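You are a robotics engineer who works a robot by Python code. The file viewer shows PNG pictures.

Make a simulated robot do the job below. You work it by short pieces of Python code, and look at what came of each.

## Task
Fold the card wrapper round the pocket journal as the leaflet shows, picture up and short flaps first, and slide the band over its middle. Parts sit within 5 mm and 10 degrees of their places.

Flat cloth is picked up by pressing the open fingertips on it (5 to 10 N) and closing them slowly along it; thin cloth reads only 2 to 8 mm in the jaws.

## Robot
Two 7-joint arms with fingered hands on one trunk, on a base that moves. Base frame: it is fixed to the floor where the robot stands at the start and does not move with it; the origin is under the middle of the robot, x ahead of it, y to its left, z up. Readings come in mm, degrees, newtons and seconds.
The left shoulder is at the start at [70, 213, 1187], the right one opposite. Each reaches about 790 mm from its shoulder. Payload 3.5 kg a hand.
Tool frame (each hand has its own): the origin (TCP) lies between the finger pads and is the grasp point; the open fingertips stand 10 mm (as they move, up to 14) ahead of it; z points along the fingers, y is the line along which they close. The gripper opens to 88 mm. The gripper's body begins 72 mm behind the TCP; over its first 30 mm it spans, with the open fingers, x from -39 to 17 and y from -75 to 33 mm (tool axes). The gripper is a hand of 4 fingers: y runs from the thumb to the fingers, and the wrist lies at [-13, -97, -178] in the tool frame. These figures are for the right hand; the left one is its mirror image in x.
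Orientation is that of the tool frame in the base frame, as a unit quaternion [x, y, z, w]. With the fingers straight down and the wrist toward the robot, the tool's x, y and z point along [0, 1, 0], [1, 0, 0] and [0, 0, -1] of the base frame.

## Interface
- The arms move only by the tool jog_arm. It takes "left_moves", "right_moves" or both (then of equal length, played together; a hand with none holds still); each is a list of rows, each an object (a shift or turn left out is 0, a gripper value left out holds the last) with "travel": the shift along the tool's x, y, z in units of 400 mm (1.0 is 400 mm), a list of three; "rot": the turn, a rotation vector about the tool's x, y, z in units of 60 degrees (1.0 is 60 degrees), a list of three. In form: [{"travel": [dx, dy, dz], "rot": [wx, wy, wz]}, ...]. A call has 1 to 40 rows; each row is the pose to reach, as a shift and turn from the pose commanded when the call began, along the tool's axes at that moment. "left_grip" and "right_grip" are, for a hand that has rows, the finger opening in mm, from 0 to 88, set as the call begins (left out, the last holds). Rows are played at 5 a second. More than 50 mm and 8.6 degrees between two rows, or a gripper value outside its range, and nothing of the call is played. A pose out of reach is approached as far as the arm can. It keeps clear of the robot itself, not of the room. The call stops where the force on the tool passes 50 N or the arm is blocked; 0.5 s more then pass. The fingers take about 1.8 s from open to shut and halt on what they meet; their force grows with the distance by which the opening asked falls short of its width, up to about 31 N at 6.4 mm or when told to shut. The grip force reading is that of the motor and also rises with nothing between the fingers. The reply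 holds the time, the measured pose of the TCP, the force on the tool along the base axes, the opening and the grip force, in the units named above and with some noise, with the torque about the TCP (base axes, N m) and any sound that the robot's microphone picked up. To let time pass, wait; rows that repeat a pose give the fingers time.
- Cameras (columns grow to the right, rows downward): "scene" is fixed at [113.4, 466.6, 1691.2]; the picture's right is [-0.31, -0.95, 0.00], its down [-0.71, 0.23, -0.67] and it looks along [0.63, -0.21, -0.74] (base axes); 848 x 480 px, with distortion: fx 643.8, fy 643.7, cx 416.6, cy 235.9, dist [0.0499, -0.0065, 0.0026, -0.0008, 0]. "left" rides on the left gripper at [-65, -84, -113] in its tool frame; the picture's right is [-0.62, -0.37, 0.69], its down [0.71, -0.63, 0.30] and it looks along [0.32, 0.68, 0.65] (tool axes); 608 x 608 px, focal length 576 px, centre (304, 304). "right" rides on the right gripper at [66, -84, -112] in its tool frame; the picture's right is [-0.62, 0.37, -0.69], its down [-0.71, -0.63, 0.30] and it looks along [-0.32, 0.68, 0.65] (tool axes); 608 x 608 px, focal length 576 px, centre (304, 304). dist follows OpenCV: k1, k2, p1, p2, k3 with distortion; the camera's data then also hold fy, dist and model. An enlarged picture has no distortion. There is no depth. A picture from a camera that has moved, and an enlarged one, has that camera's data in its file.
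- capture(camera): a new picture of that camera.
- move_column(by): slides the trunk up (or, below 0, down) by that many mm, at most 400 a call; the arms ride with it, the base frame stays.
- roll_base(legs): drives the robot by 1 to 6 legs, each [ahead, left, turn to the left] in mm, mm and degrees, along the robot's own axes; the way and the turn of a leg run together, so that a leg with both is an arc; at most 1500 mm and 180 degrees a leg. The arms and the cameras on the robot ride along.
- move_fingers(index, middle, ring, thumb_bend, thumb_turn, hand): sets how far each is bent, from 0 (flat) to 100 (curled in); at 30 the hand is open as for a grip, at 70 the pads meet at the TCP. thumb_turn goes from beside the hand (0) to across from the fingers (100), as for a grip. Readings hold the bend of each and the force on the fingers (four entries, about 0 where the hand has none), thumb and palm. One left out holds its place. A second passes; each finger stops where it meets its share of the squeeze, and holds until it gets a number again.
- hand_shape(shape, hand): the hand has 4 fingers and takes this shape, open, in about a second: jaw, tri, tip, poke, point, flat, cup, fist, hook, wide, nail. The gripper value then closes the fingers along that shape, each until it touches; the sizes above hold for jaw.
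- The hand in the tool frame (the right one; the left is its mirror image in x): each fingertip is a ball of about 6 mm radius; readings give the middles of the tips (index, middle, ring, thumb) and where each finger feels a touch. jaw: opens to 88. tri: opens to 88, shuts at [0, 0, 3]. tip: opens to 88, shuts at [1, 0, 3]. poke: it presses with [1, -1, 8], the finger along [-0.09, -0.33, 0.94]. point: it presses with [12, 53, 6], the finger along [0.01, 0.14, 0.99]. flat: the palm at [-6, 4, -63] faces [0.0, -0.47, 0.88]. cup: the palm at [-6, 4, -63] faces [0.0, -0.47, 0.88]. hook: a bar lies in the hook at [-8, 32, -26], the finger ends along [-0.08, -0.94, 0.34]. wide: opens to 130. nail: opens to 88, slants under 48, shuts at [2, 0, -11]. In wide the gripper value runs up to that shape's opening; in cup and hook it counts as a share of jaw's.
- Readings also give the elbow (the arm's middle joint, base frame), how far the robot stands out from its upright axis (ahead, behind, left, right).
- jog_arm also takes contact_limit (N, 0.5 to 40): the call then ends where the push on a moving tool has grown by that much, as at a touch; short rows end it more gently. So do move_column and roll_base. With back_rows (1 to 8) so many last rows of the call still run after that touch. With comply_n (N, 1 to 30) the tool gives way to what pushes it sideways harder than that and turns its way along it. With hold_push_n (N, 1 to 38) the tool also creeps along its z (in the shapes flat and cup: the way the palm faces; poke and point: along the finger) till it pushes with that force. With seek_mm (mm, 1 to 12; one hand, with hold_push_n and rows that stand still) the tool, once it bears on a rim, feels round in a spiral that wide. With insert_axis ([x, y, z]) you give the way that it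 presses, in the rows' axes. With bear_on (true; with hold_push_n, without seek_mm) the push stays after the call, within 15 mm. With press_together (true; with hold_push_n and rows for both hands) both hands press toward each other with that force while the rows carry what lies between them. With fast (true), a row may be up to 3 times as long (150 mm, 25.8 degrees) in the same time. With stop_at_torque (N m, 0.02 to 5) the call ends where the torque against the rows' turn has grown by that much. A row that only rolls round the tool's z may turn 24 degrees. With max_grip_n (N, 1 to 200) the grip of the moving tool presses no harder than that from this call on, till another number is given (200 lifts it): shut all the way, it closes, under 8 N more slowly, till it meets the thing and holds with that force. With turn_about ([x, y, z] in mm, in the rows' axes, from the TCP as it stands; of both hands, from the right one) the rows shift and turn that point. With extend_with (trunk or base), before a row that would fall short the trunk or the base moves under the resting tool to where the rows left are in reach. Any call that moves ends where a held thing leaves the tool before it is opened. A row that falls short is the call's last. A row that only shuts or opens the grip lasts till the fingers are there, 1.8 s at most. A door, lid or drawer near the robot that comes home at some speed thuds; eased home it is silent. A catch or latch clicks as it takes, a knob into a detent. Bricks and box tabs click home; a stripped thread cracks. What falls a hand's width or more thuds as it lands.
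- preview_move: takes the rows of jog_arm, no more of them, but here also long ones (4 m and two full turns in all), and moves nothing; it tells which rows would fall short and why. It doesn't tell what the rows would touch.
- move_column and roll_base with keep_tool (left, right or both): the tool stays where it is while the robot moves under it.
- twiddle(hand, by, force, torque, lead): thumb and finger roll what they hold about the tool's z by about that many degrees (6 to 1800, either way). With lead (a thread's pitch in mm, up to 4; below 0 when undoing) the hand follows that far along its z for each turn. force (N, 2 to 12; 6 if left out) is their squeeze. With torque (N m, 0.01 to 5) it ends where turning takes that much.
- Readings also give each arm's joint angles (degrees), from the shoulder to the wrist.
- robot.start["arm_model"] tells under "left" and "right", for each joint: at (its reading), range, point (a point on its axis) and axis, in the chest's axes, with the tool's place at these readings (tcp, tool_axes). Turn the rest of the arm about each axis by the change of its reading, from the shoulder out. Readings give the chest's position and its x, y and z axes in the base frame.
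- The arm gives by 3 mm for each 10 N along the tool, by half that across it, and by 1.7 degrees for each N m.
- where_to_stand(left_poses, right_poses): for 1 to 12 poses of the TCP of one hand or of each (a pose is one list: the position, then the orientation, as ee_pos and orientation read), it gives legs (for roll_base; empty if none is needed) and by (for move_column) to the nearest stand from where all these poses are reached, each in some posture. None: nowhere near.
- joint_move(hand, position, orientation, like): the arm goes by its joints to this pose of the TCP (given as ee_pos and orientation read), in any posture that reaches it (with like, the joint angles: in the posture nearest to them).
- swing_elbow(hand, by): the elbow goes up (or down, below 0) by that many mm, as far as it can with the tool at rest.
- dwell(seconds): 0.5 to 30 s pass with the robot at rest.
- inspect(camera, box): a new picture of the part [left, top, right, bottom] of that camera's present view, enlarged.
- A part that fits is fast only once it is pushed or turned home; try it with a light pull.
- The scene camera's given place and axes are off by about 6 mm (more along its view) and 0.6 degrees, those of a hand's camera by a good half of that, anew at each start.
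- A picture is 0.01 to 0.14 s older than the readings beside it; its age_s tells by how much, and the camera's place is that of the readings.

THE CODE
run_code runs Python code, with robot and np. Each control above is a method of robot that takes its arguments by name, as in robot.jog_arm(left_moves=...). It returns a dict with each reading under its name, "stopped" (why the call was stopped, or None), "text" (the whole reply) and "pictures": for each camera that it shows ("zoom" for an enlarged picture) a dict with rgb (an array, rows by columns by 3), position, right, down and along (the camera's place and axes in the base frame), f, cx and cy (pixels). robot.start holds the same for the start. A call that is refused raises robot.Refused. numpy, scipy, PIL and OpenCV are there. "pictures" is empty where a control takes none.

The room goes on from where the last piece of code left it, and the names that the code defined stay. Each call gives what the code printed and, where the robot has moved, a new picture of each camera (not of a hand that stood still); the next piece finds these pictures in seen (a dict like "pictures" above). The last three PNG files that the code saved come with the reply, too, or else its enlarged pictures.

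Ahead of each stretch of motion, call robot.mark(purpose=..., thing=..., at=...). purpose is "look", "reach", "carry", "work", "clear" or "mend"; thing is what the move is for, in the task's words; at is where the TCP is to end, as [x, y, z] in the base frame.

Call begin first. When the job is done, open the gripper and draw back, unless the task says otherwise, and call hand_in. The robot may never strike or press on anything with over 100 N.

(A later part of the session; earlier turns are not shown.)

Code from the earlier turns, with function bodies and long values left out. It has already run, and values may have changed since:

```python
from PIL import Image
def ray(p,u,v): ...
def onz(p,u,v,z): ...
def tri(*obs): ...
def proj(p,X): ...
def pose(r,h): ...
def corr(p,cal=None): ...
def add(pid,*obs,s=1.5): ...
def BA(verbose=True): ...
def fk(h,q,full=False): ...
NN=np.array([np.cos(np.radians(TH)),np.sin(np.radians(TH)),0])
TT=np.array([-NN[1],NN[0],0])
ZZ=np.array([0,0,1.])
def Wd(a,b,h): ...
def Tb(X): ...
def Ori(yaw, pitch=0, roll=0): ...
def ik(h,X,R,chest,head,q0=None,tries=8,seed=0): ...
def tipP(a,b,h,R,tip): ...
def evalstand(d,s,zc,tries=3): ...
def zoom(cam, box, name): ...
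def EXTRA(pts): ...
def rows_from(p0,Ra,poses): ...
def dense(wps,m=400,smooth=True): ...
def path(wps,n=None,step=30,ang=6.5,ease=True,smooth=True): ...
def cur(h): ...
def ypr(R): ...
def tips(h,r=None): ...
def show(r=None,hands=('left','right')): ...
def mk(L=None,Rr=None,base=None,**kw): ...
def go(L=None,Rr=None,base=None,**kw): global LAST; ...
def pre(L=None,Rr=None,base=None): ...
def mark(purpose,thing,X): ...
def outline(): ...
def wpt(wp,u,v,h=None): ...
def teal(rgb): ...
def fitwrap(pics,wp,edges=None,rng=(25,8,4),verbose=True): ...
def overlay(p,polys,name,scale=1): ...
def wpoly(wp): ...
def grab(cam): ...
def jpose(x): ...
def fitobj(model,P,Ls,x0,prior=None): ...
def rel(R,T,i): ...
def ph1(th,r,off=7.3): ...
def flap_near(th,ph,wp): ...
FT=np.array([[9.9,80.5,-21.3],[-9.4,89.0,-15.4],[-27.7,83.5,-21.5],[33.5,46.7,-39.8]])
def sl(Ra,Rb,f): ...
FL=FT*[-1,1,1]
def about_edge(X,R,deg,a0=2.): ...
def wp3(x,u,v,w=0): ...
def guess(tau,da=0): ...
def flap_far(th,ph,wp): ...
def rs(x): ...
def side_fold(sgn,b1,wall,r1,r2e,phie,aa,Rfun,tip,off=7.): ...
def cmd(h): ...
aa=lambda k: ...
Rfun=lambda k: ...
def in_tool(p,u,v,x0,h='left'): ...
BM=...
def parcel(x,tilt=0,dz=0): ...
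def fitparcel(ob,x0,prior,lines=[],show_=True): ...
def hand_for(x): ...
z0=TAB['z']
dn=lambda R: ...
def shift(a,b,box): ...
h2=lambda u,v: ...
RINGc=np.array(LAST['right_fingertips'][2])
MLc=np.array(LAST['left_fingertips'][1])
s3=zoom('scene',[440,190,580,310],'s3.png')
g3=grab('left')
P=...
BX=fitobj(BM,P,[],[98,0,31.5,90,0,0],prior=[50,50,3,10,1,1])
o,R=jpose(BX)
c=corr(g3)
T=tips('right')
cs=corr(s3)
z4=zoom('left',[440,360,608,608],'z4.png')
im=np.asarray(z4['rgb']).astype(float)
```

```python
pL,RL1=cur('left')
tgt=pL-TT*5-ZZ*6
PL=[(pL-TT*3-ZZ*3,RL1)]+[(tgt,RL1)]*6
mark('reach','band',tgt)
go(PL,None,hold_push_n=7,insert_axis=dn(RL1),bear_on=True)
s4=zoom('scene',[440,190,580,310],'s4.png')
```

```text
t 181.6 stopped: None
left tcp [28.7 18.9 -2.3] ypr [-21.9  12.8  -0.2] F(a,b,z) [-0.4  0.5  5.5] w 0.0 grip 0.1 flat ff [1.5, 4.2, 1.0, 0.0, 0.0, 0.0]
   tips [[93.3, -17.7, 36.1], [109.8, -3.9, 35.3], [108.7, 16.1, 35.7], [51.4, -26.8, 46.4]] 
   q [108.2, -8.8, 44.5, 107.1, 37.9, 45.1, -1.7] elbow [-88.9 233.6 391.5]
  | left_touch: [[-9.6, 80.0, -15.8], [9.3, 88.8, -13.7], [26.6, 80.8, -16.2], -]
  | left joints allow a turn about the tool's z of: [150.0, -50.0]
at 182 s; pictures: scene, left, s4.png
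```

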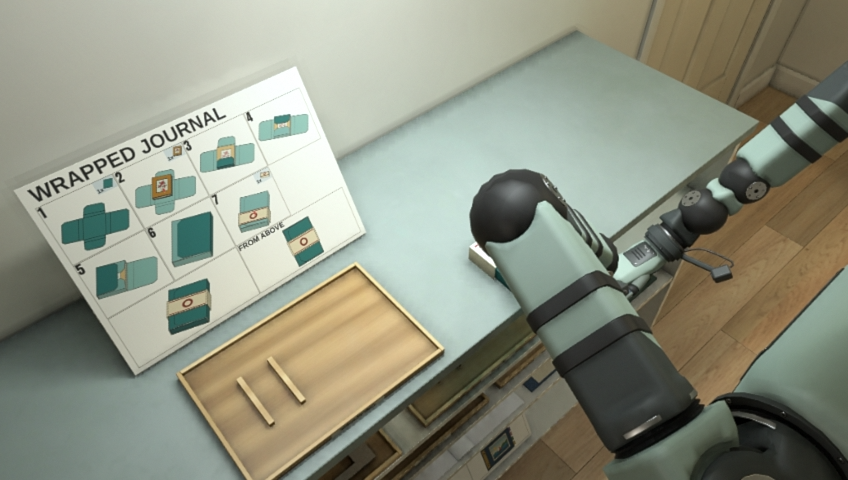

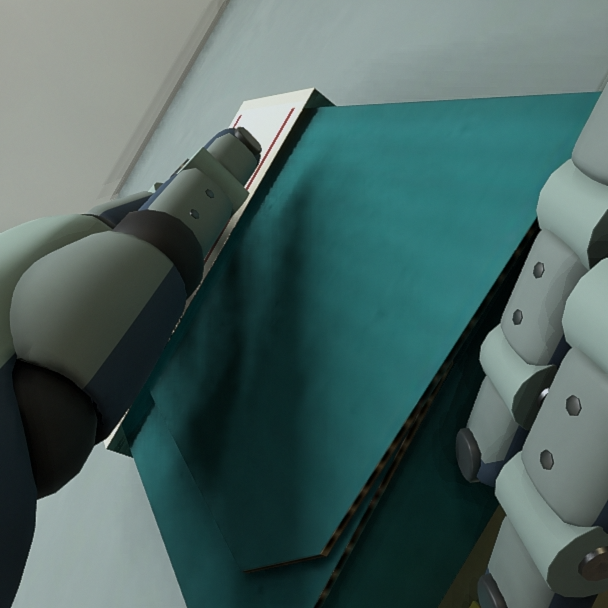

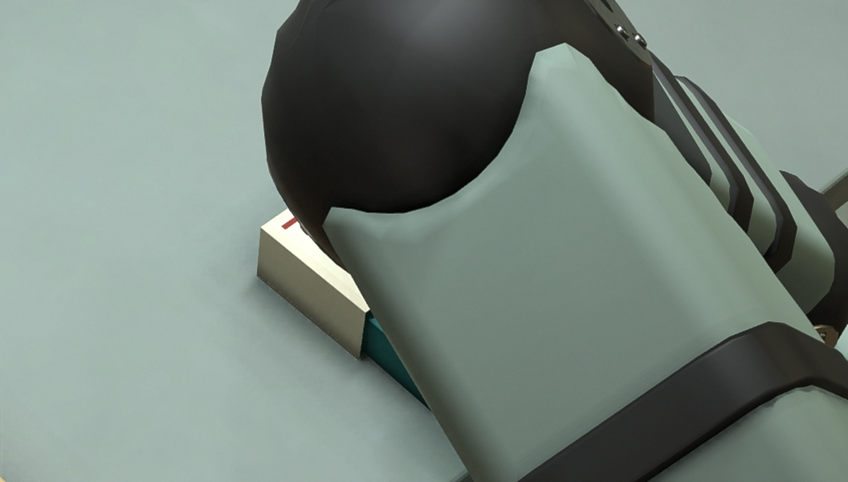

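```python
pR,RR1=cur('right')
PR=path([(pR,RR1),(pR+NN*47,RR1)],n=11)
pv=robot.preview_move(**mk(None,PR))['text'];print(pv)
if pv.startswith('every row'):
    mark('work','band (slide it over the middle of the wrapped journal)',PR[-1][0])
    go(None,PR,contact_limit=6)
    show(hands=['left'])
    s5=zoom('scene',[420,170,560,290],'s5.png')
    g5=grab('left');Image.fromarray(g5['rgb']).resize((1216,1216),Image.LANCZOS).save('gl.png')
```

```text
every row is in reach
right fingertips at the last pose, as now bent (base frame): [[637.0, 71.0, 875.0], [655.0, 81.0, 872.0], [674.0, 74.0, 872.0], [616.0, 33.0, 889.0]]
t 184.3 stopped: None
right tcp [-39.1 -60.7 -25.5] ypr [70.1 14.2  4.9] F(a,b,z) [-1.7 -0.5  0.4] w 0.0 grip 0.0 flat ff [0.0, 0.0, 1.5, 0.0, 0.0, 0.1]
   tips [[-20.1, 10.9, 14.1], [1.3, 13.2, 11.0], [16.2, -1.7, 13.5], [-54.2, -15.3, 28.6]] 
   q [107.3, 51.0, 24.5, 114.2, -9.9, -11.0, -104.2] elbow [-175.5 -348.1  348.8]
  | left_touch: [-, [9.2, 88.7, -13.1], [27.3, 80.1, -15.5], -]
  | right_touch: [-, -, [-32.4, 88.1, -20.2], -]
  | right joints allow a turn about the tool's z of: [70.0, -130.0]
t 184.3 stopped: None
left tcp [29.2 19.9 -0.5] ypr [-21.9  13.   -0. ] F(a,b,z) [0.5 0.2 7.4] w 80.7 grip 0.1 flat ff [0.2, 6.1, 0.6, 0.1, 0.0, 0.0]
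   tips [[94.4, -15.4, 38.2], [110.2, -3.2, 36.2], [109.6, 16.3, 37.6], [51.8, -25.8, 48.2]] 
   q [108.7, -8.8, 45.0, 107.5, 38.6, 44.8, -1.2] elbow [-89.8 234.1 390.1]
  | left_touch: [-, [9.2, 88.7, -13.1], [27.3, 80.1, -15.5], -]
  | right_touch: [-, -, [-32.4, 88.1, -20.2], -]
  | right joints allow a turn about the tool's z of: [70.0, -130.0]
at 184 s; pictures: scene, right, left, s5.png, gl.png
```

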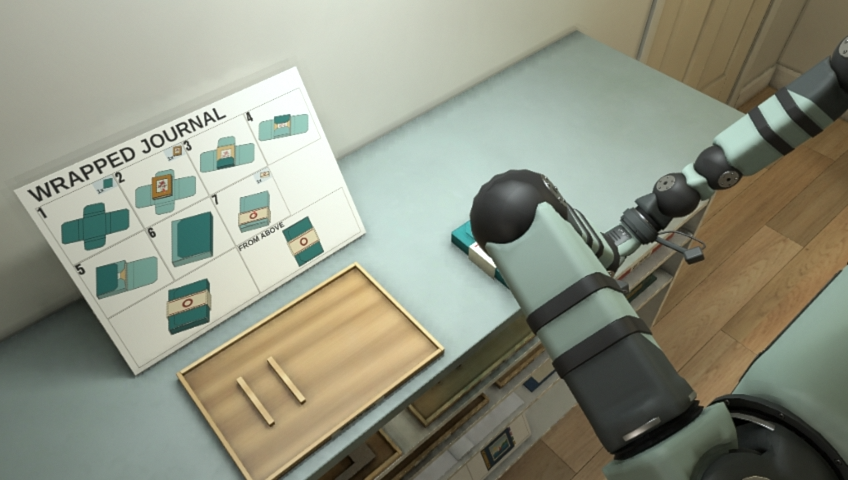

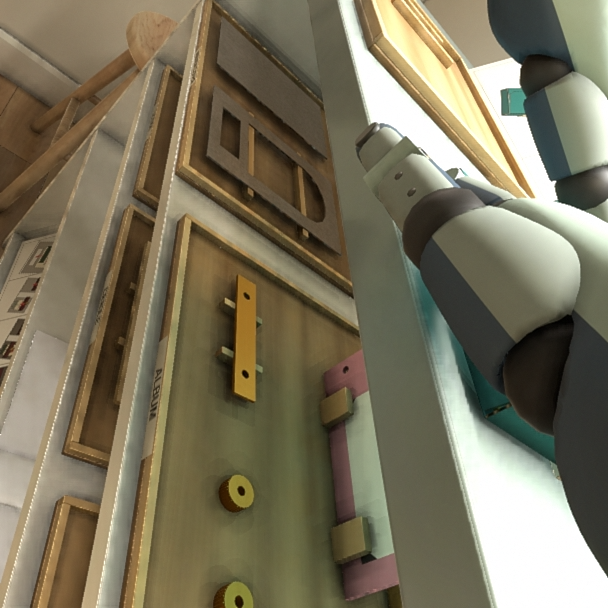

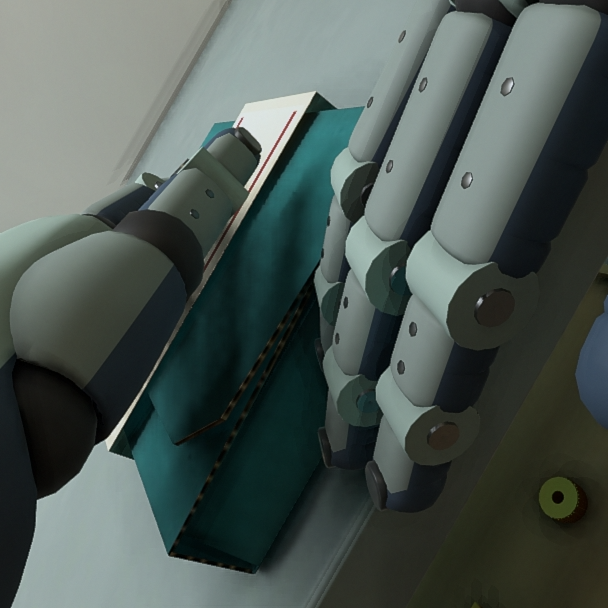

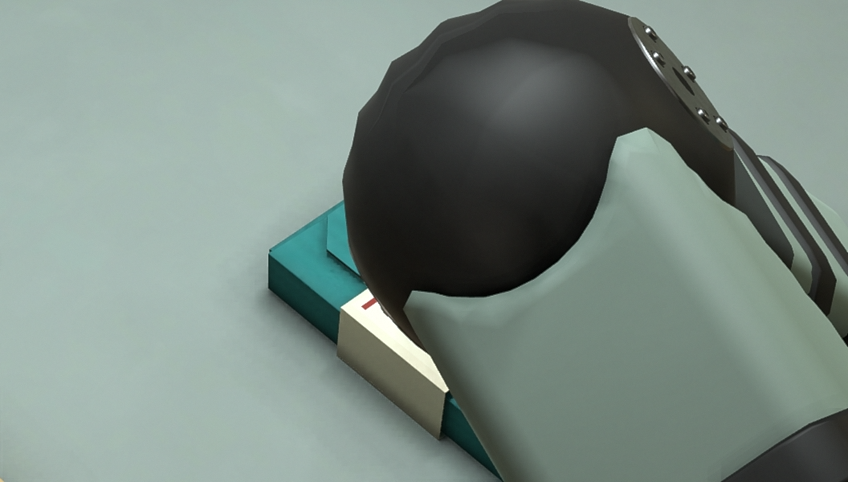

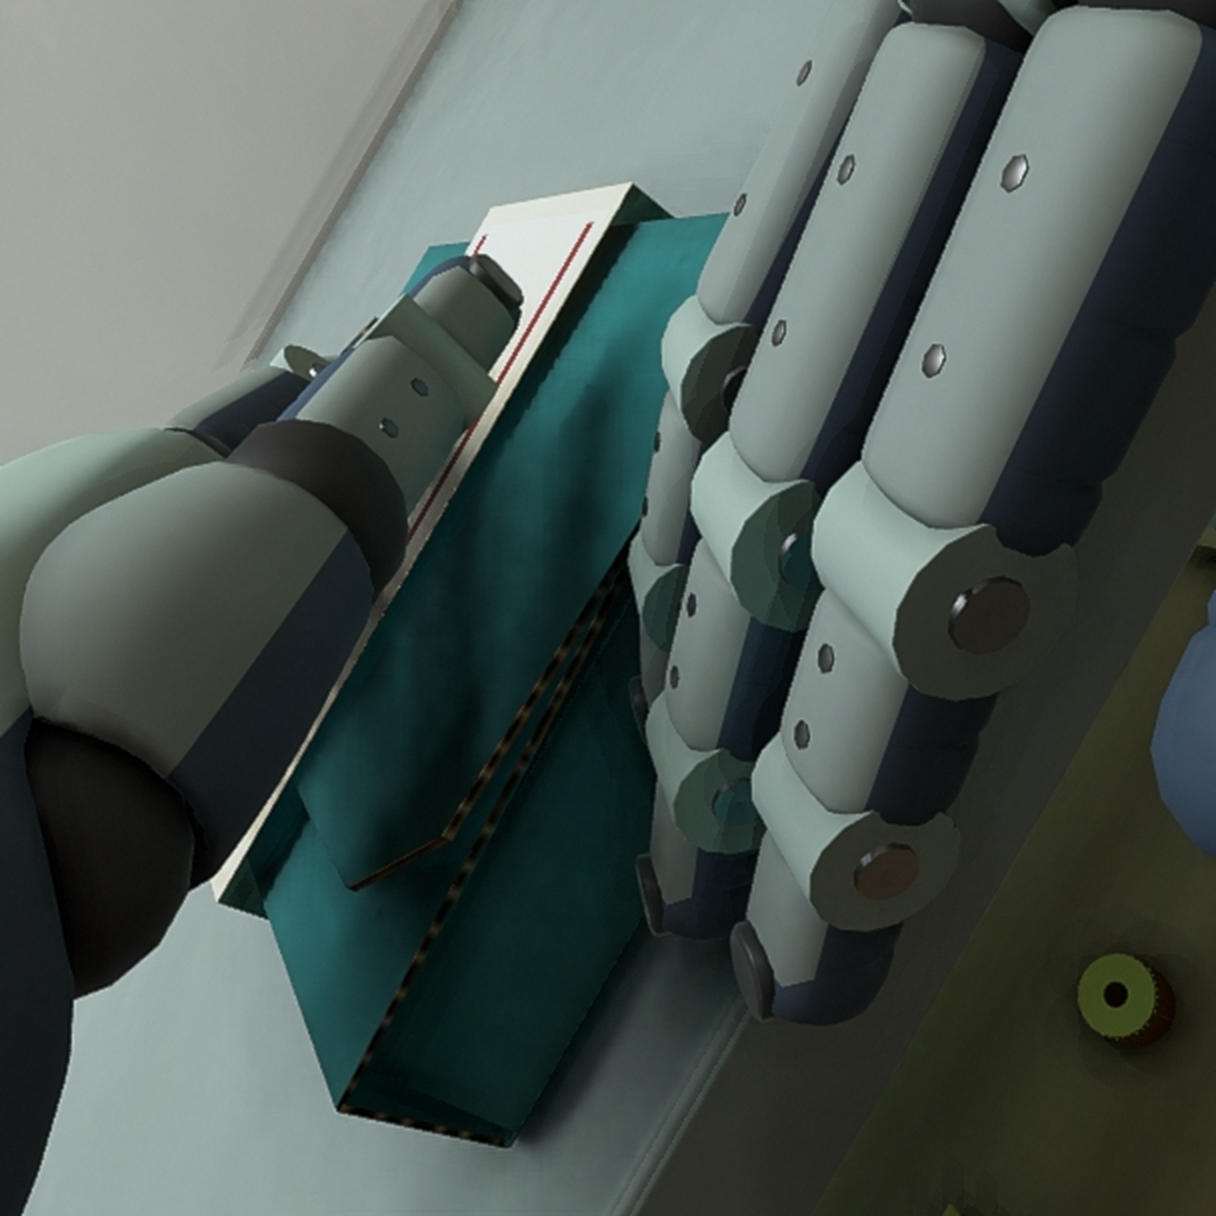

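```python
s6=zoom('scene',[445,215,515,285],'s6.png')
cs=corr(s5);c=corr(g5)
for nm,uv,hh in (('band fr',(341,309),31.2),('band fl',(445,393),31.2),('bfr',(337,356),.2),('bfl',(439,439),.2),('tlf',(269,252),25.2),('blf',(268,289),.7),('k2f',(326,252),30.3),('k1f',(328,217),30)):
    print(nm,Tb(onz(cs,*uv,z0+hh)).round(1))
print()
for nm,uv,hh in (('band nr',(492,208),31),('band nl',(631,182),31),('band fl',(218,902),31),('k1n',(445,835),30),('k2n',(352,888),30.3),('tln',(339,1108),25.2),('bln',(512,1146),.7),('trf',(429,246),28.2),('wallbot',(640,925),.7)):
    print(nm,Tb(onz(c,*h2(*uv),z0+hh)).round(1), Tb(onz(c,*h2(*uv),z0+hh+1.5)).round(1))
```

```text
band fr [128.6  58.3  31.2]
band fl [69.  58.1 31.2]
bfr [129.1  57.8   0.2]
bfl [69.5 57.3  0.2]
tlf [175.3  55.   25.2]
blf [175.5  54.2   0.7]
k2f [156.2  40.2  30.3]
k1f [170.4  25.3  30. ]

band nr [132.2 -59.6  31. ] [126.4 -58.1  32.5]
band nl [ 71.6 -59.5  31. ] [ 67.4 -58.1  32.5]
band fl [71.6 61.9 31. ] [67.4 60.2 32.5]
k1n [22.1 26.8 30. ] [19.3 26.  31.5]
k2n [35.5 40.5 30.3] [32.2 39.4 31.8]
tln [20.9 59.  25.2] [18.3 57.5 26.7]
bln [22.3 58.9  0.7] [20.4 57.9  2.2]
trf [173.8 -54.7  28.2] [167.3 -53.4  29.7]
wallbot [22.  27.9  0.7] [20.1 27.3  2.2]
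at 184 s; pictures: s6.png
```

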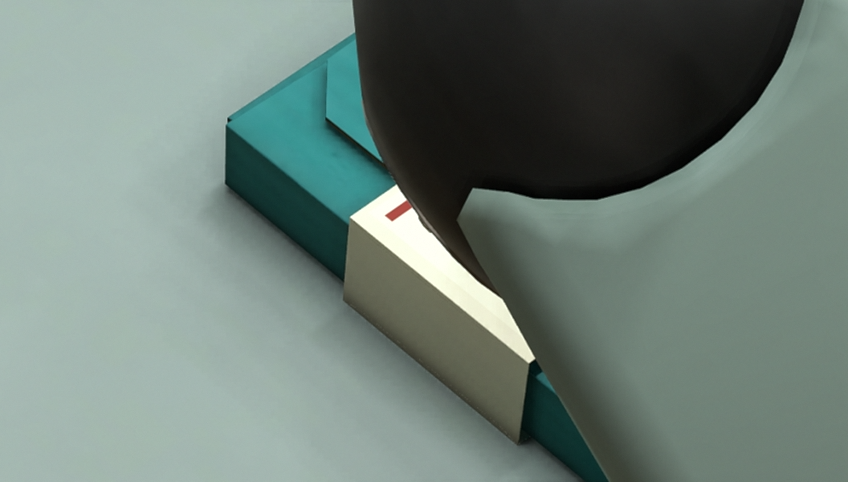

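```python
c6=corr(s6)
im=np.asarray(s6['rgb']).astype(float)[0:260,190:450]
Image.fromarray(np.clip(im*1.4,0,255).astype('uint8')).resize((1040,1040),Image.BICUBIC).save('c6.png')
for nm,uv,hh in (('wall top',(230,117),22.3),('wall top',(353,34),22.3),('tlf',(227,128),25.2),('blf',(226,184),.7),('band fr',(350,217),31.2),('bfr',(343,300),.2),('band fl',(530,362),31.2),('k2f',(326,119),30),('k1f',(328,58),29.7)):
    print(nm,Tb(onz(c6,*uv,z0+hh)).round(1))
print(robot.start['text'][:900])
```

```text
wall top [177.9  51.3  22.3]
wall top [178.2   8.5  22.3]
tlf [173.9  56.3  25.2]
blf [175.8  53.6   0.7]
band fr [129.3  57.7  31.2]
bfr [129.2  57.8   0.2]
band fl [69.1 57.4 31.2]
k2f [156.9  39.   30. ]
k1f [171.6  24.1  29.7]
clock: 0.0
left_ee_pos: [374.0, 420.6, 1107.7]
left_orientation: [0.708, 0.707, -0.001, 0.0]
left_contact_force: [-0.4, 0.0, -0.6]
left_moment: [0.03, 0.02, -0.03]
left_width: 87.6
left_grasp_force: 0.0
left_shape: jaw
left_bend: [30.0, 30.0, 30.0, 30.0, 97.0]
left_finger forces: [0.1, 0.0, 0.1, 0.0, 0.1, 0.0]
left_fingertips: [[-5.7, 49.1, 2.5], [8.6, 50.5, 2.9], [23.1, 50.4, 0.0], [-0.8, -50.0, 0.9]]
left_joint angles: [156.9, -0.7, -69.3, 125.1, -56.9, -13.5, -32.9]
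left_elbow: [193.6, 235.6, 1455.1]
right_ee_pos: [557.5, -78.7, 1091.2]
right_orientation: [0.707, 0.707, -0.001, -0.001]
right_contact_force: [-0.7, -0.2, 0.0]
right_moment: [0.07, -0.04, 0.0]
right_width: 87.3
right_grasp_force: 0.1
right_shape: jaw
right_bend: [30.0, 30.0, 30.0, 30.0, 97.0]
right_finger forces: [0.0, 0.0, 0.0, 0.0, 0.0, 0.0]
right_fingertips: [[5.1, 49.2, 1.2], [-8.9, 50.5, 3.3], [-22.6, 50.0, -0.3], [-
at 184 s; pictures: c6.png
```

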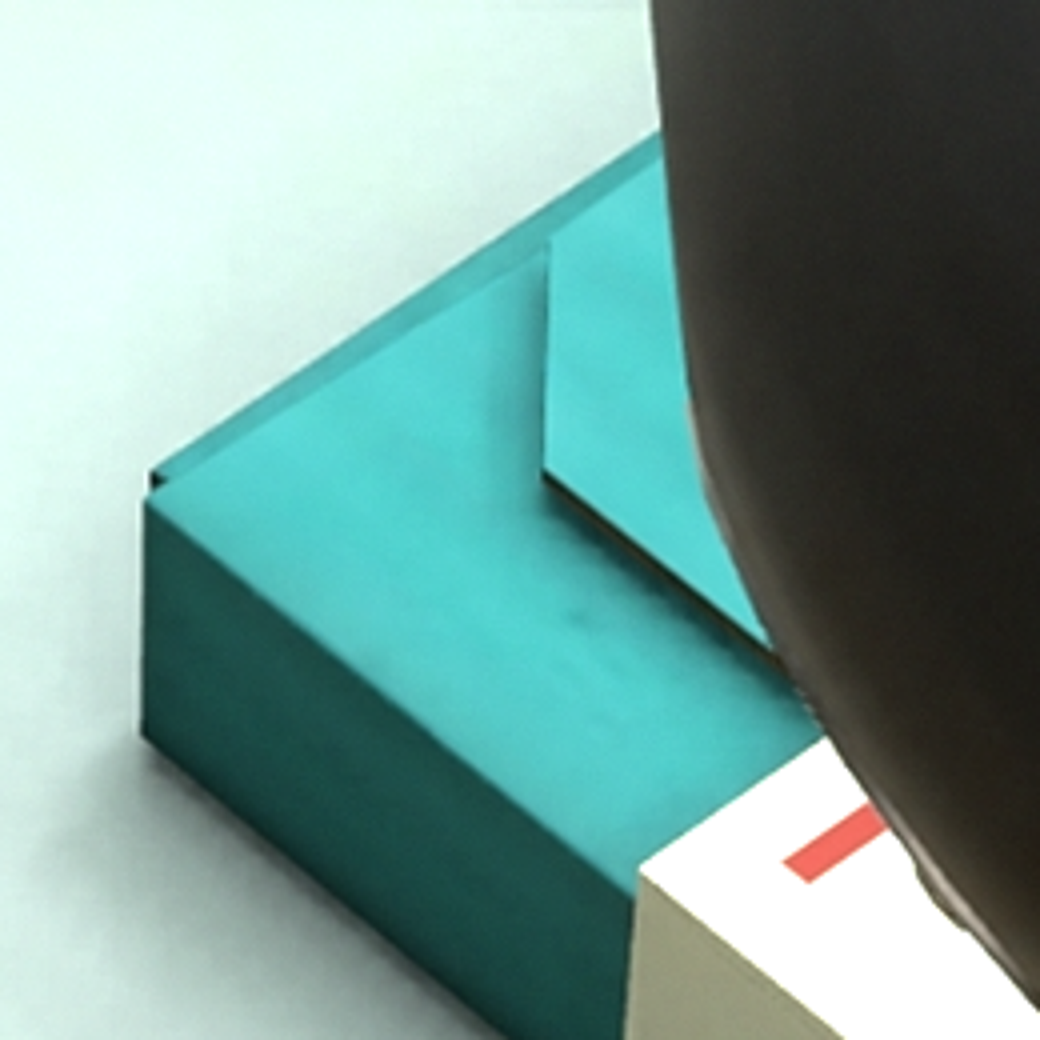

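```python
pRc,RR1=cur('right')
PR=[(pRc+NN*2.3,RR1)]
mark('work','band (slide it over the middle of the wrapped journal)',PR[-1][0])
go(None,PR)
s7=zoom('scene',[445,215,515,285],'s7.png')
g7=grab('left');Image.fromarray(g7['rgb']).resize((1216,1216),Image.LANCZOS).save('gl.png')
for nm,box in (('parcel far corner',(210,100,270,200)),('band',(335,195,400,310))):
    try: print(nm,shift(s6,s7,box))
    except Exception as e: print(e)
```

```text
t 185.0 stopped: None
right tcp [-35.3 -60.  -23.5] ypr [70.1 14.2  4.9] F(a,b,z) [-1.3  0.2 -0.8] w 0.0 grip 0.0 flat ff [0.0, 0.0, 1.3, 0.0, 0.0, 0.0]
   tips [[-16.3, 11.6, 16.1], [5.1, 13.9, 13.0], [19.4, 0.1, 15.5], [-50.4, -14.6, 30.6]] 
   q [107.1, 50.7, 24.8, 113.6, -10.0, -11.4, -103.9] elbow [-175.7 -348.8  349.8]
  | left_touch: [-, [8.6, 88.4, -11.0], -, -]
  | right_touch: [-, -, [-30.5, 89.0, -21.7], -]
  | right joints allow a turn about the tool's z of: [70.0, -130.0]
parcel far corner (-5, -4, 1.0)
band (0, 0, 1.0)
at 185 s; pictures: scene, s7.png, gl.png
```

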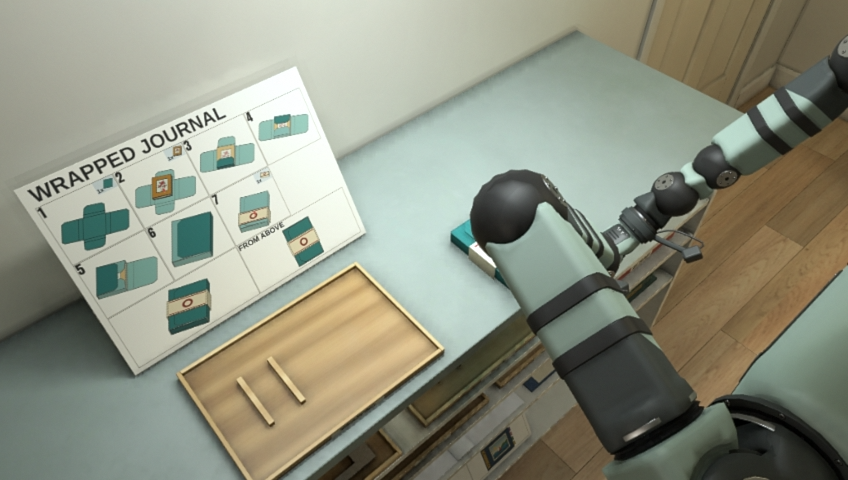

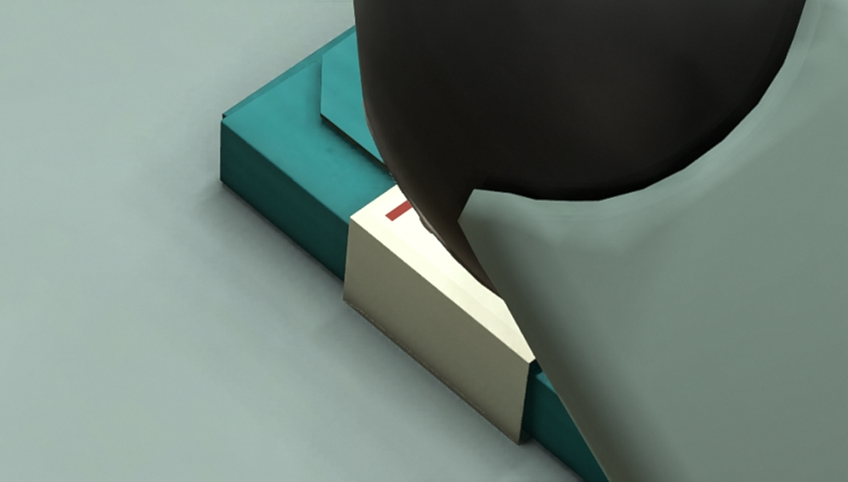

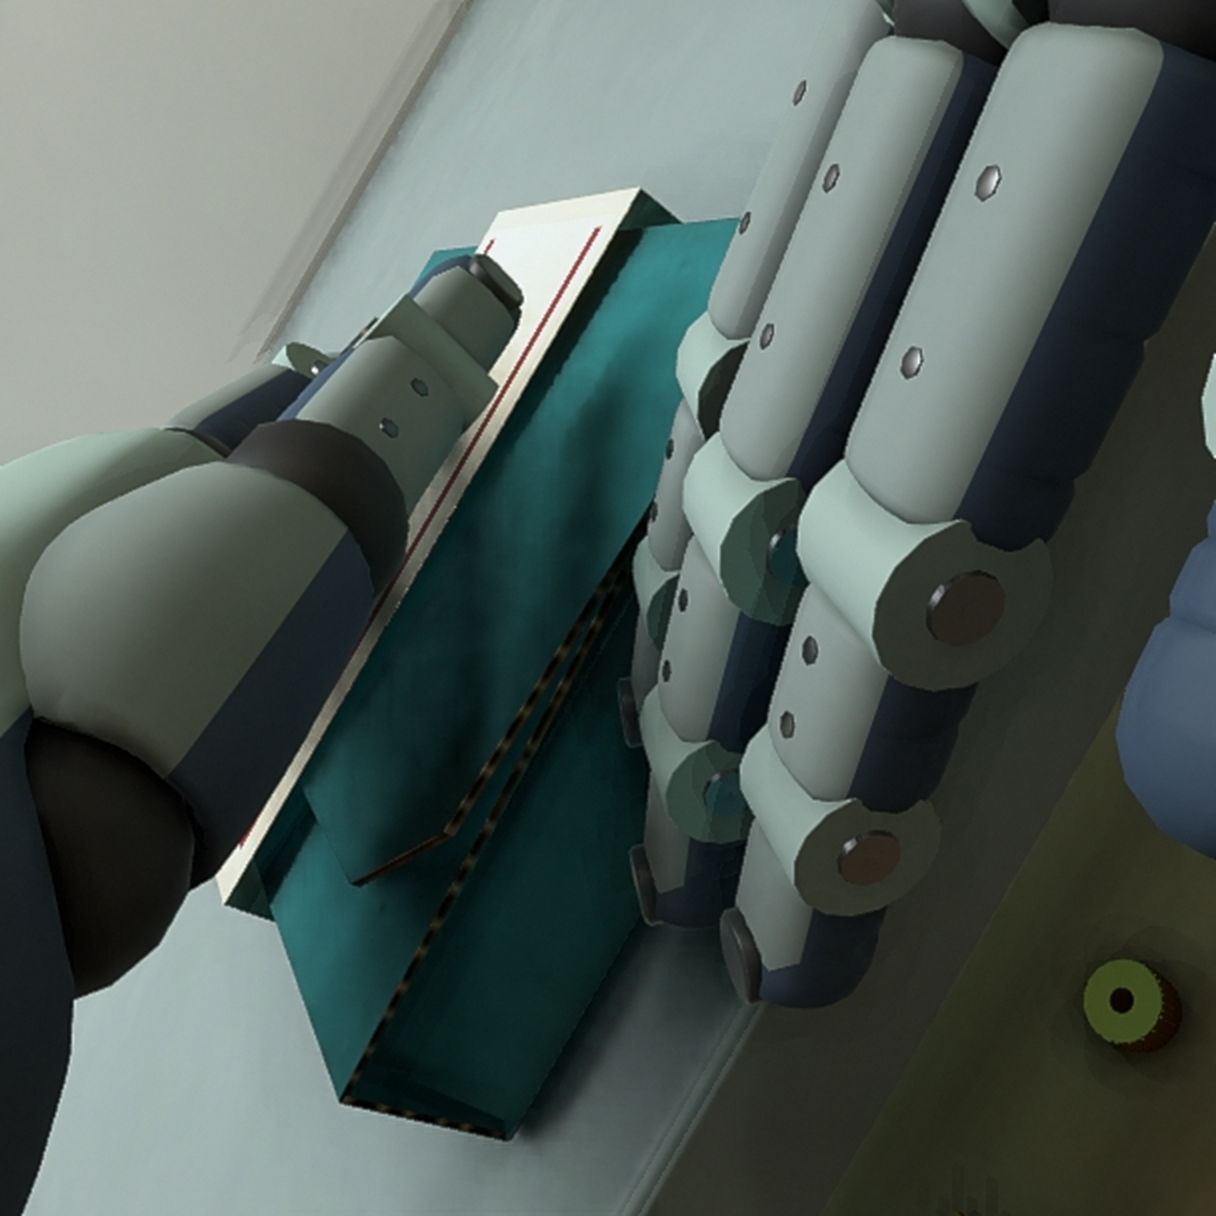

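```python
pLc,RL1=cmd('left');pR,RR1=cur('right')
RLe=Ori(-48,8,0);RRe=Ori(55,8,0)
wL=[(pLc,RL1),(pLc+ZZ*25,RL1),(Wd(10,70,85),sl(RL1,RLe,.3)),(Wd(-30,240,170),RLe)]
wR=[(pR,RR1),(pR-NN*18-TT*4,RR1),(Wd(-75,-120,25),sl(RR1,RRe,.2)),(Wd(-60,-210,150),RRe)]
PL=path(wL,n=14);PR=path(wR,n=14)
for (p,R),(q,S) in zip(PL,PR): print(Tb(p+R@MLc).round(0),Tb(q+S@RINGc).round(0))
base={'left':(pLc,RL1)}
print(robot.preview_move(**mk(PL,PR,base))['text'])
```

```text
[109.  -4.  39.] [16. -1. 13.]
[109.  -4.  53.] [ 4. -3. 13.]
[107.  -1.  76.] [ -8. -17.  20.]
[99. 12. 96.] [-14. -34.  34.]
[ 91.  29. 112.] [-17. -50.  49.]
[ 83.  46. 128.] [-17. -67.  65.]
[ 75.  64. 143.] [-15. -83.  81.]
[ 68.  83. 156.] [-13. -99.  98.]
[ 60. 103. 169.] [ -10. -114.  115.]
[ 53. 124. 180.] [  -7. -128.  133.]
[ 46. 146. 189.] [  -2. -142.  151.]
[ 39. 166. 195.] [   3. -153.  168.]
[ 36. 179. 198.] [   7. -159.  178.]
[ 34. 183. 199.] [   8. -161.  181.]
every row is in reach
left fingertips at the last pose, as now bent (base frame): [[607.0, 236.0, 1061.0], [623.0, 249.0, 1056.0], [624.0, 269.0, 1060.0], [566.0, 229.0, 1076.0]]
right fingertips at the last pose, as now bent (base frame): [[693.0, -71.0, 1040.0], [713.0, -66.0, 1037.0], [729.0, -76.0, 1042.0], [662.0, -100.0, 1055.0]]
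at 185 s; pictures: scene
```

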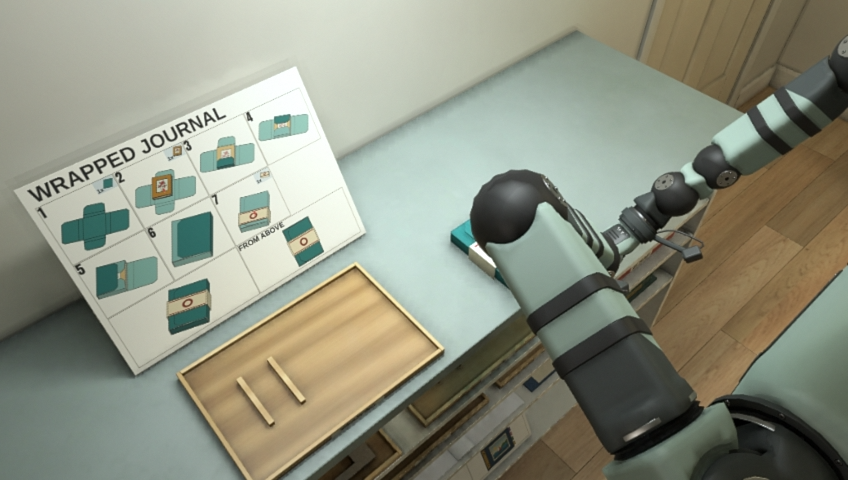

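```python
print(FL,FT)
mark('clear','wrapped journal with band',PL[-1][0])
go(PL[:4],PR[:4],base)
go(PL[4:],PR[4:],left_grip=88,right_grip=88)
s8=zoom('scene',[430,195,570,305],'s8.png')
```

```text
[[ -9.9  80.5 -21.3]
 [  9.4  89.  -15.4]
 [ 27.7  83.5 -21.5]
 [-33.5  46.7 -39.8]] [[  9.9  80.5 -21.3]
 [ -9.4  89.  -15.4]
 [-27.7  83.5 -21.5]
 [ 33.5  46.7 -39.8]]
t 186.5 stopped: None
left tcp [21.  41.5 60.7] ypr [-26.5  10.8   0. ] F(a,b,z) [-0.7 -0.   0.6] w 80.7 grip 0.0 flat ff [0.0, 0.1, 0.0, 0.1, 0.1, 0.0]
   tips [[84.1, -1.1, 96.7], [100.3, 11.9, 93.2], [102.4, 31.0, 96.7], [41.5, -6.9, 107.8]] 
   q [120.6, -0.2, 47.7, 118.1, 35.2, 37.7, -6.8] elbow [-105.4  277.8  449.6]
right tcp [-71.4 -94.   -3. ] ypr [68.3 13.5  4.4] F(a,b,z) [0.8 0.3 0.1] w 0.0 grip 0.0 flat ff [0.0, 0.0, 0.0, 0.1, 0.0, 0.0]
   tips [[-50.3, -22.5, 35.7], [-28.8, -20.8, 32.6], [-14.7, -35.9, 33.0], [-85.2, -47.4, 50.4]] 
   q [119.1, 60.9, 15.4, 122.7, -4.9, -11.0, -109.1] elbow [-223.6 -379.   367.9]
  | left joints allow a turn about the tool's z of: [160.0, -60.0]
  | right joints allow a turn about the tool's z of: [70.0, -120.0]
t 189.6 stopped: None
left tcp [-28.8 239.8 167.3] ypr [-48.1   8.   -0.1] F(a,b,z) [0.2 0.5 0.5] w 80.7 grip 0.1 flat ff [0.0, 0.1, 0.1, 0.0, 0.0, 0.0]
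   tips [[15.3, 175.8, 199.6], [34.6, 182.5, 196.0], [44.1, 198.8, 199.5], [-26.1, 185.7, 212.5]] 
   q [152.8, 57.1, 27.5, 136.9, 23.3, 0.4, -65.8] elbow [-266.7  541.1  459.5]
right tcp [ -60.2 -207.   152.6] ypr [55.   7.8  0.1] F(a,b,z) [0.5 0.4 0.2] w 0.0 grip 0.0 flat ff [0.0, 0.0, 0.0, 0.0, 0.0, 0.0]
   tips [[-23.6, -137.8, 183.2], [-2.3, -141.4, 180.6], [8.0, -159.1, 183.2], [-63.3, -152.3, 199.5]] 
   q [169.6, 36.7, -33.0, 127.5, -23.8, -25.7, -87.1] elbow [-302.4 -314.2  539.6]
  | left joints allow a turn about the tool's z of: [150.0, -20.0]
  | right joints allow a turn about the tool's z of: [40.0, -130.0]
at 190 s; pictures: scene, right, left, s8.png
```

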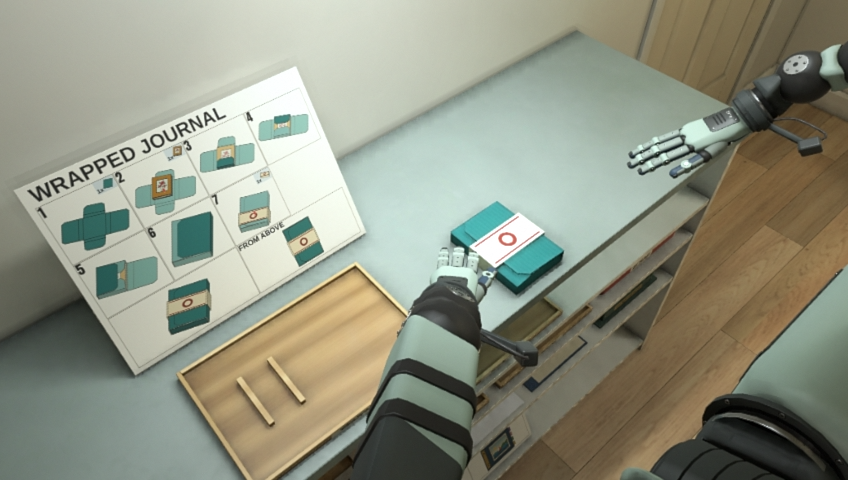

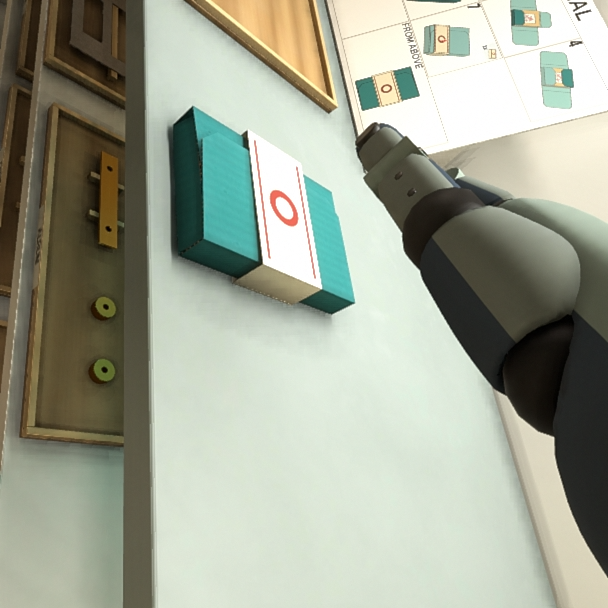

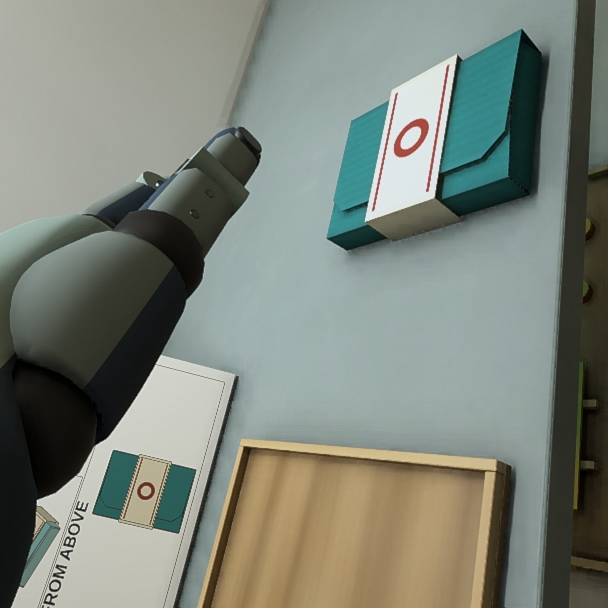

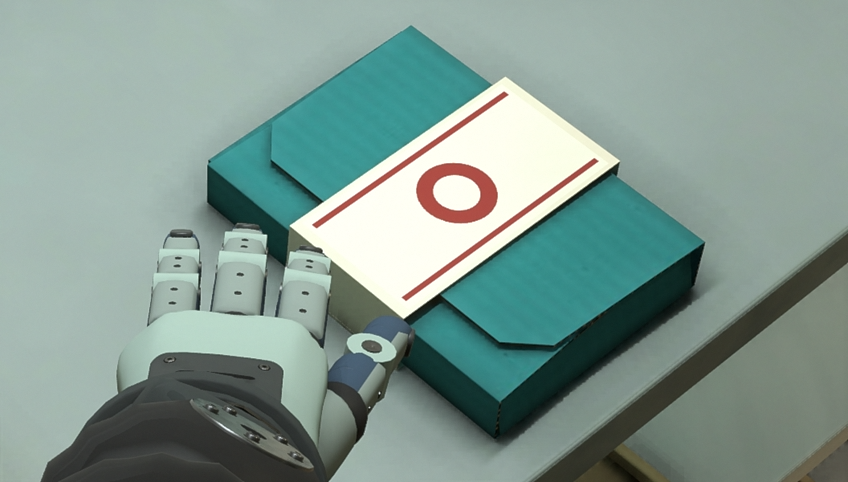

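```python
c8=corr(s8)
for nm,uv,hh in (('band far-left',(290,227),31.2),('band near-left',(404,318),31.2),('band far-right',(505,77),31.2),('band near-right',(620,161),31.2),('tlf',(208,164),25.2),('blf',(207,201),.7),('tln',(499,402),25.2),('bln',(497,437),.7),('trf',(411,26),28.2),('trn',(705,243),28.2),('brn',(694,286),.7),('k1f',(272,122),30),('k2f',(271,162),30),('k1n',(555,345),30),('k2n',(500,341),30)):
    print(nm,Tb(onz(c8,*uv,z0+hh)).round(1))
robot.dwell(seconds=5)
s9=zoom('scene',[430,195,570,305],'s9.png')
print([shift(s8,s9,b) for b in ((190,130,300,215),(470,370,540,450),(660,215,720,300),(480,60,530,110))], np.abs(s8['rgb'].astype(float)-s9['rgb']).mean())
zl=zoom('left',[315,20,555,260],'zl.png')
zr=zoom('right',[155,95,385,325],'zr.png')
```

```text
band far-left [128.7  58.1  31.2]
band near-left [69.2 57.5 31.2]
band far-right [129.1 -61.2  31.2]
band near-right [ 68.9 -61.3  31.2]
tlf [176.6  55.5  25.2]
blf [178.1  53.4   0.7]
tln [22.2 55.9 25.2]
bln [22.7 52.5  0.7]
trf [175.7 -56.2  28.2]
trn [ 21.3 -56.1  28.2]
brn [ 22.3 -57.7   0.7]
k1f [173.3  24.5  30. ]
k2f [158.2  39.5  30. ]
k1n [24.5 24.4 30. ]
k2n [39.  38.2 30. ]
[(0, 0, 1.0), (0, 0, 1.0), (0, 0, 1.0), (0, 0, 1.0)] 2.134622347921397
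at 195 s; pictures: scene, s9.png, zl.png, zr.png
```

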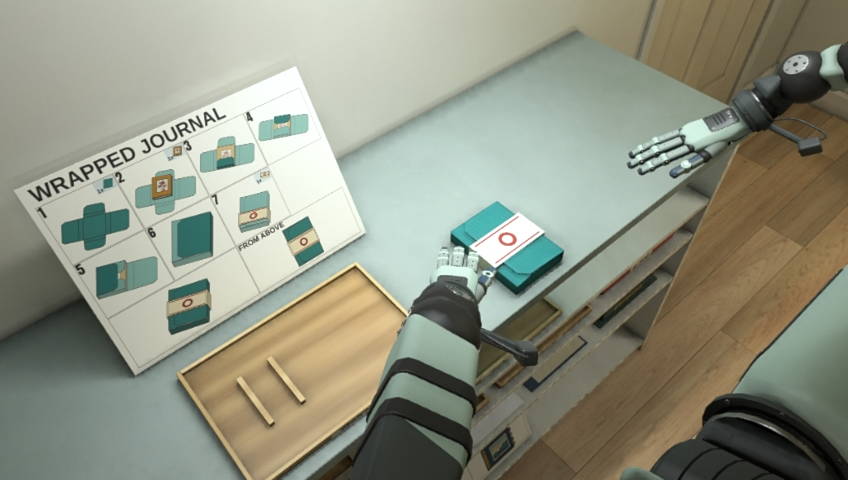

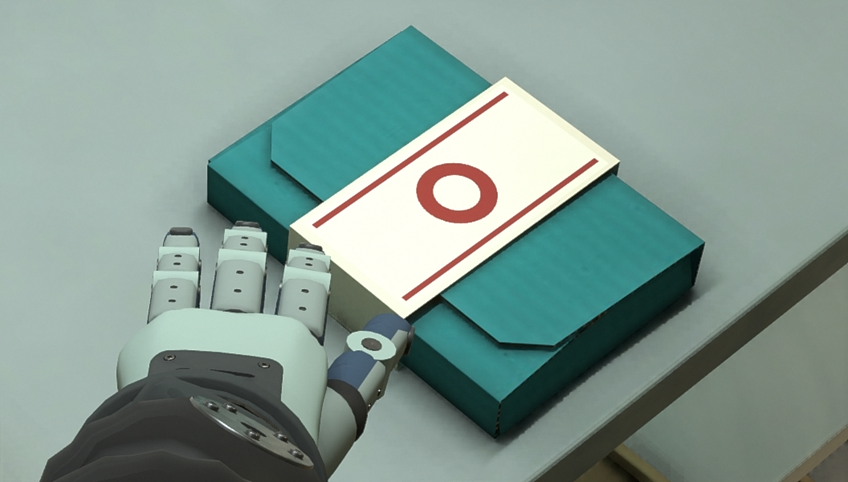

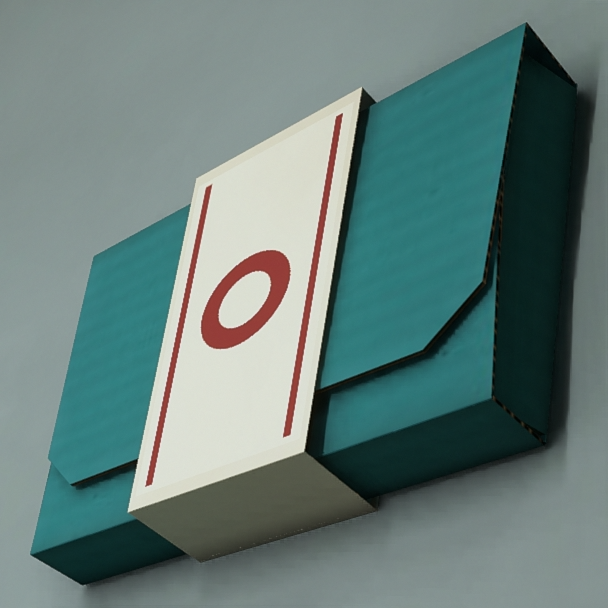

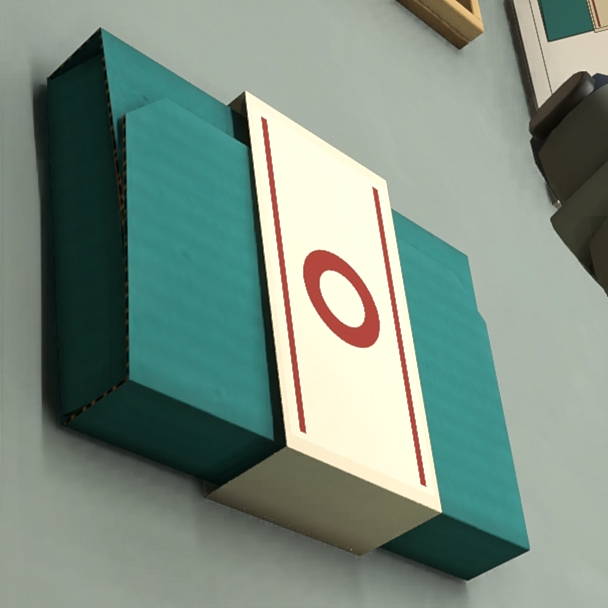

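```python
def br(p,n,k=2.2):
    im=np.asarray(p['rgb']).astype(float)/255;Image.fromarray((np.clip(im*k,0,1)**.8*255).astype('uint8')).save(n)
y1=zoom('left',[495,15,565,85],'y1.png');br(y1,'y1.png')
y2=zoom('right',[160,95,220,155],'y2.png');br(y2,'y2.png')
y3=zoom('right',[160,215,220,275],'y3.png');br(y3,'y3.png')
```

```text
at 195 s; pictures: y1.png, y2.png, y3.png
```

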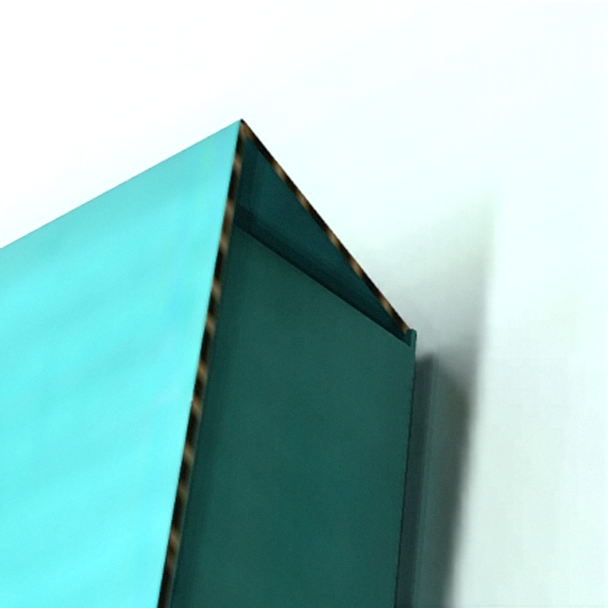

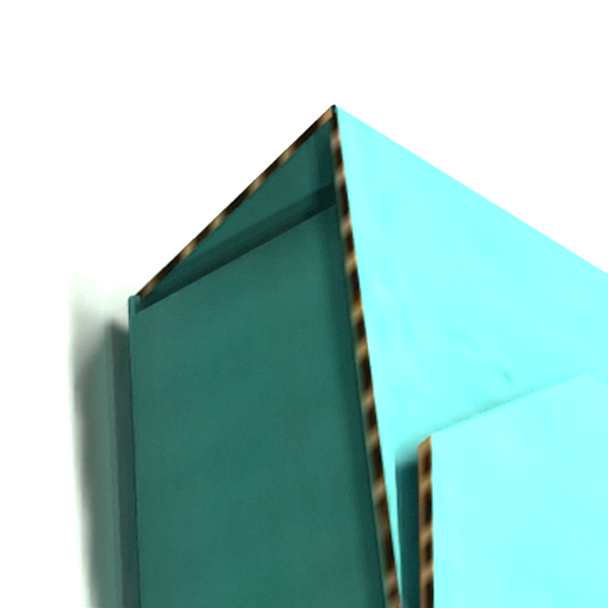

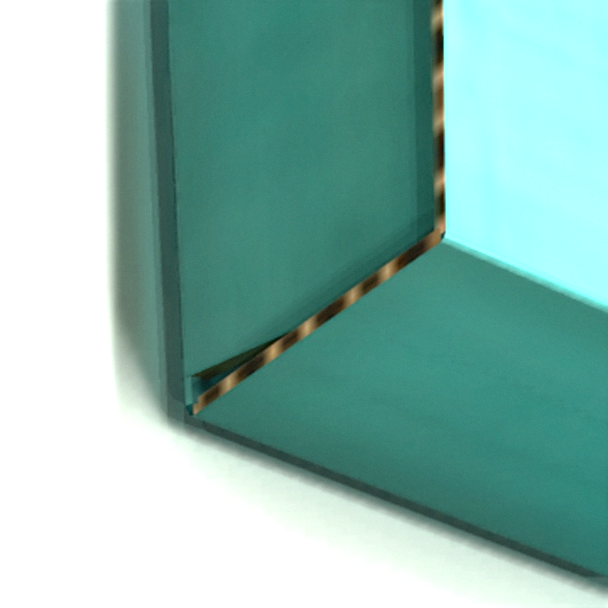

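```python
TF=np.array([NN,TT,ZZ])
def pl(p,u1,u2):
    c=corr(p);n=np.cross(ray(c,*u1)[1],ray(c,*u2)[1]);return TF@(n/np.linalg.norm(n))
nA=pl(y1,(410,346),(234,223));nB=pl(y2,(136,313),(335,205));nC=pl(y3,(190,375),(285,335))
def ang(n1,n2):
    d=np.cross(n1,n2);d/=d[2];return np.degrees(np.arctan(d[:2])).round(1)
print('right edge, two cams',ang(nA,nC))
nBm=nB*[1,-1,1];print('sym',ang(nA,nBm),ang(nBm,nC))
for n in (nA,nB,nC): print(n.round(3),'lean if no taper',np.degrees(np.arctan(-n[2]/n[0])).round(1))
print('right wall edge',ang(pl(y1,(411,332),(243,121)),pl(y3,(195,409),(441,233))))
print(Tb(corr(y1)['position']),Tb(corr(y2)['position']))
```

```text
right edge, two cams [14.3 -1. ]
sym [10.5  4.7] [14.7 -0.6]
[-0.8 -0.6  0.2] lean if no taper 13.6
[ 0.8 -0.6 -0.2] lean if no taper 14.2
[ 0.6 -0.8 -0.2] lean if no taper 15.5
right wall edge [-0.1 -0. ]
[-139.1  265.8  265.3] [-170.5 -252.5  249.3]
at 195 s; pictures: none, as the robot has not moved
```

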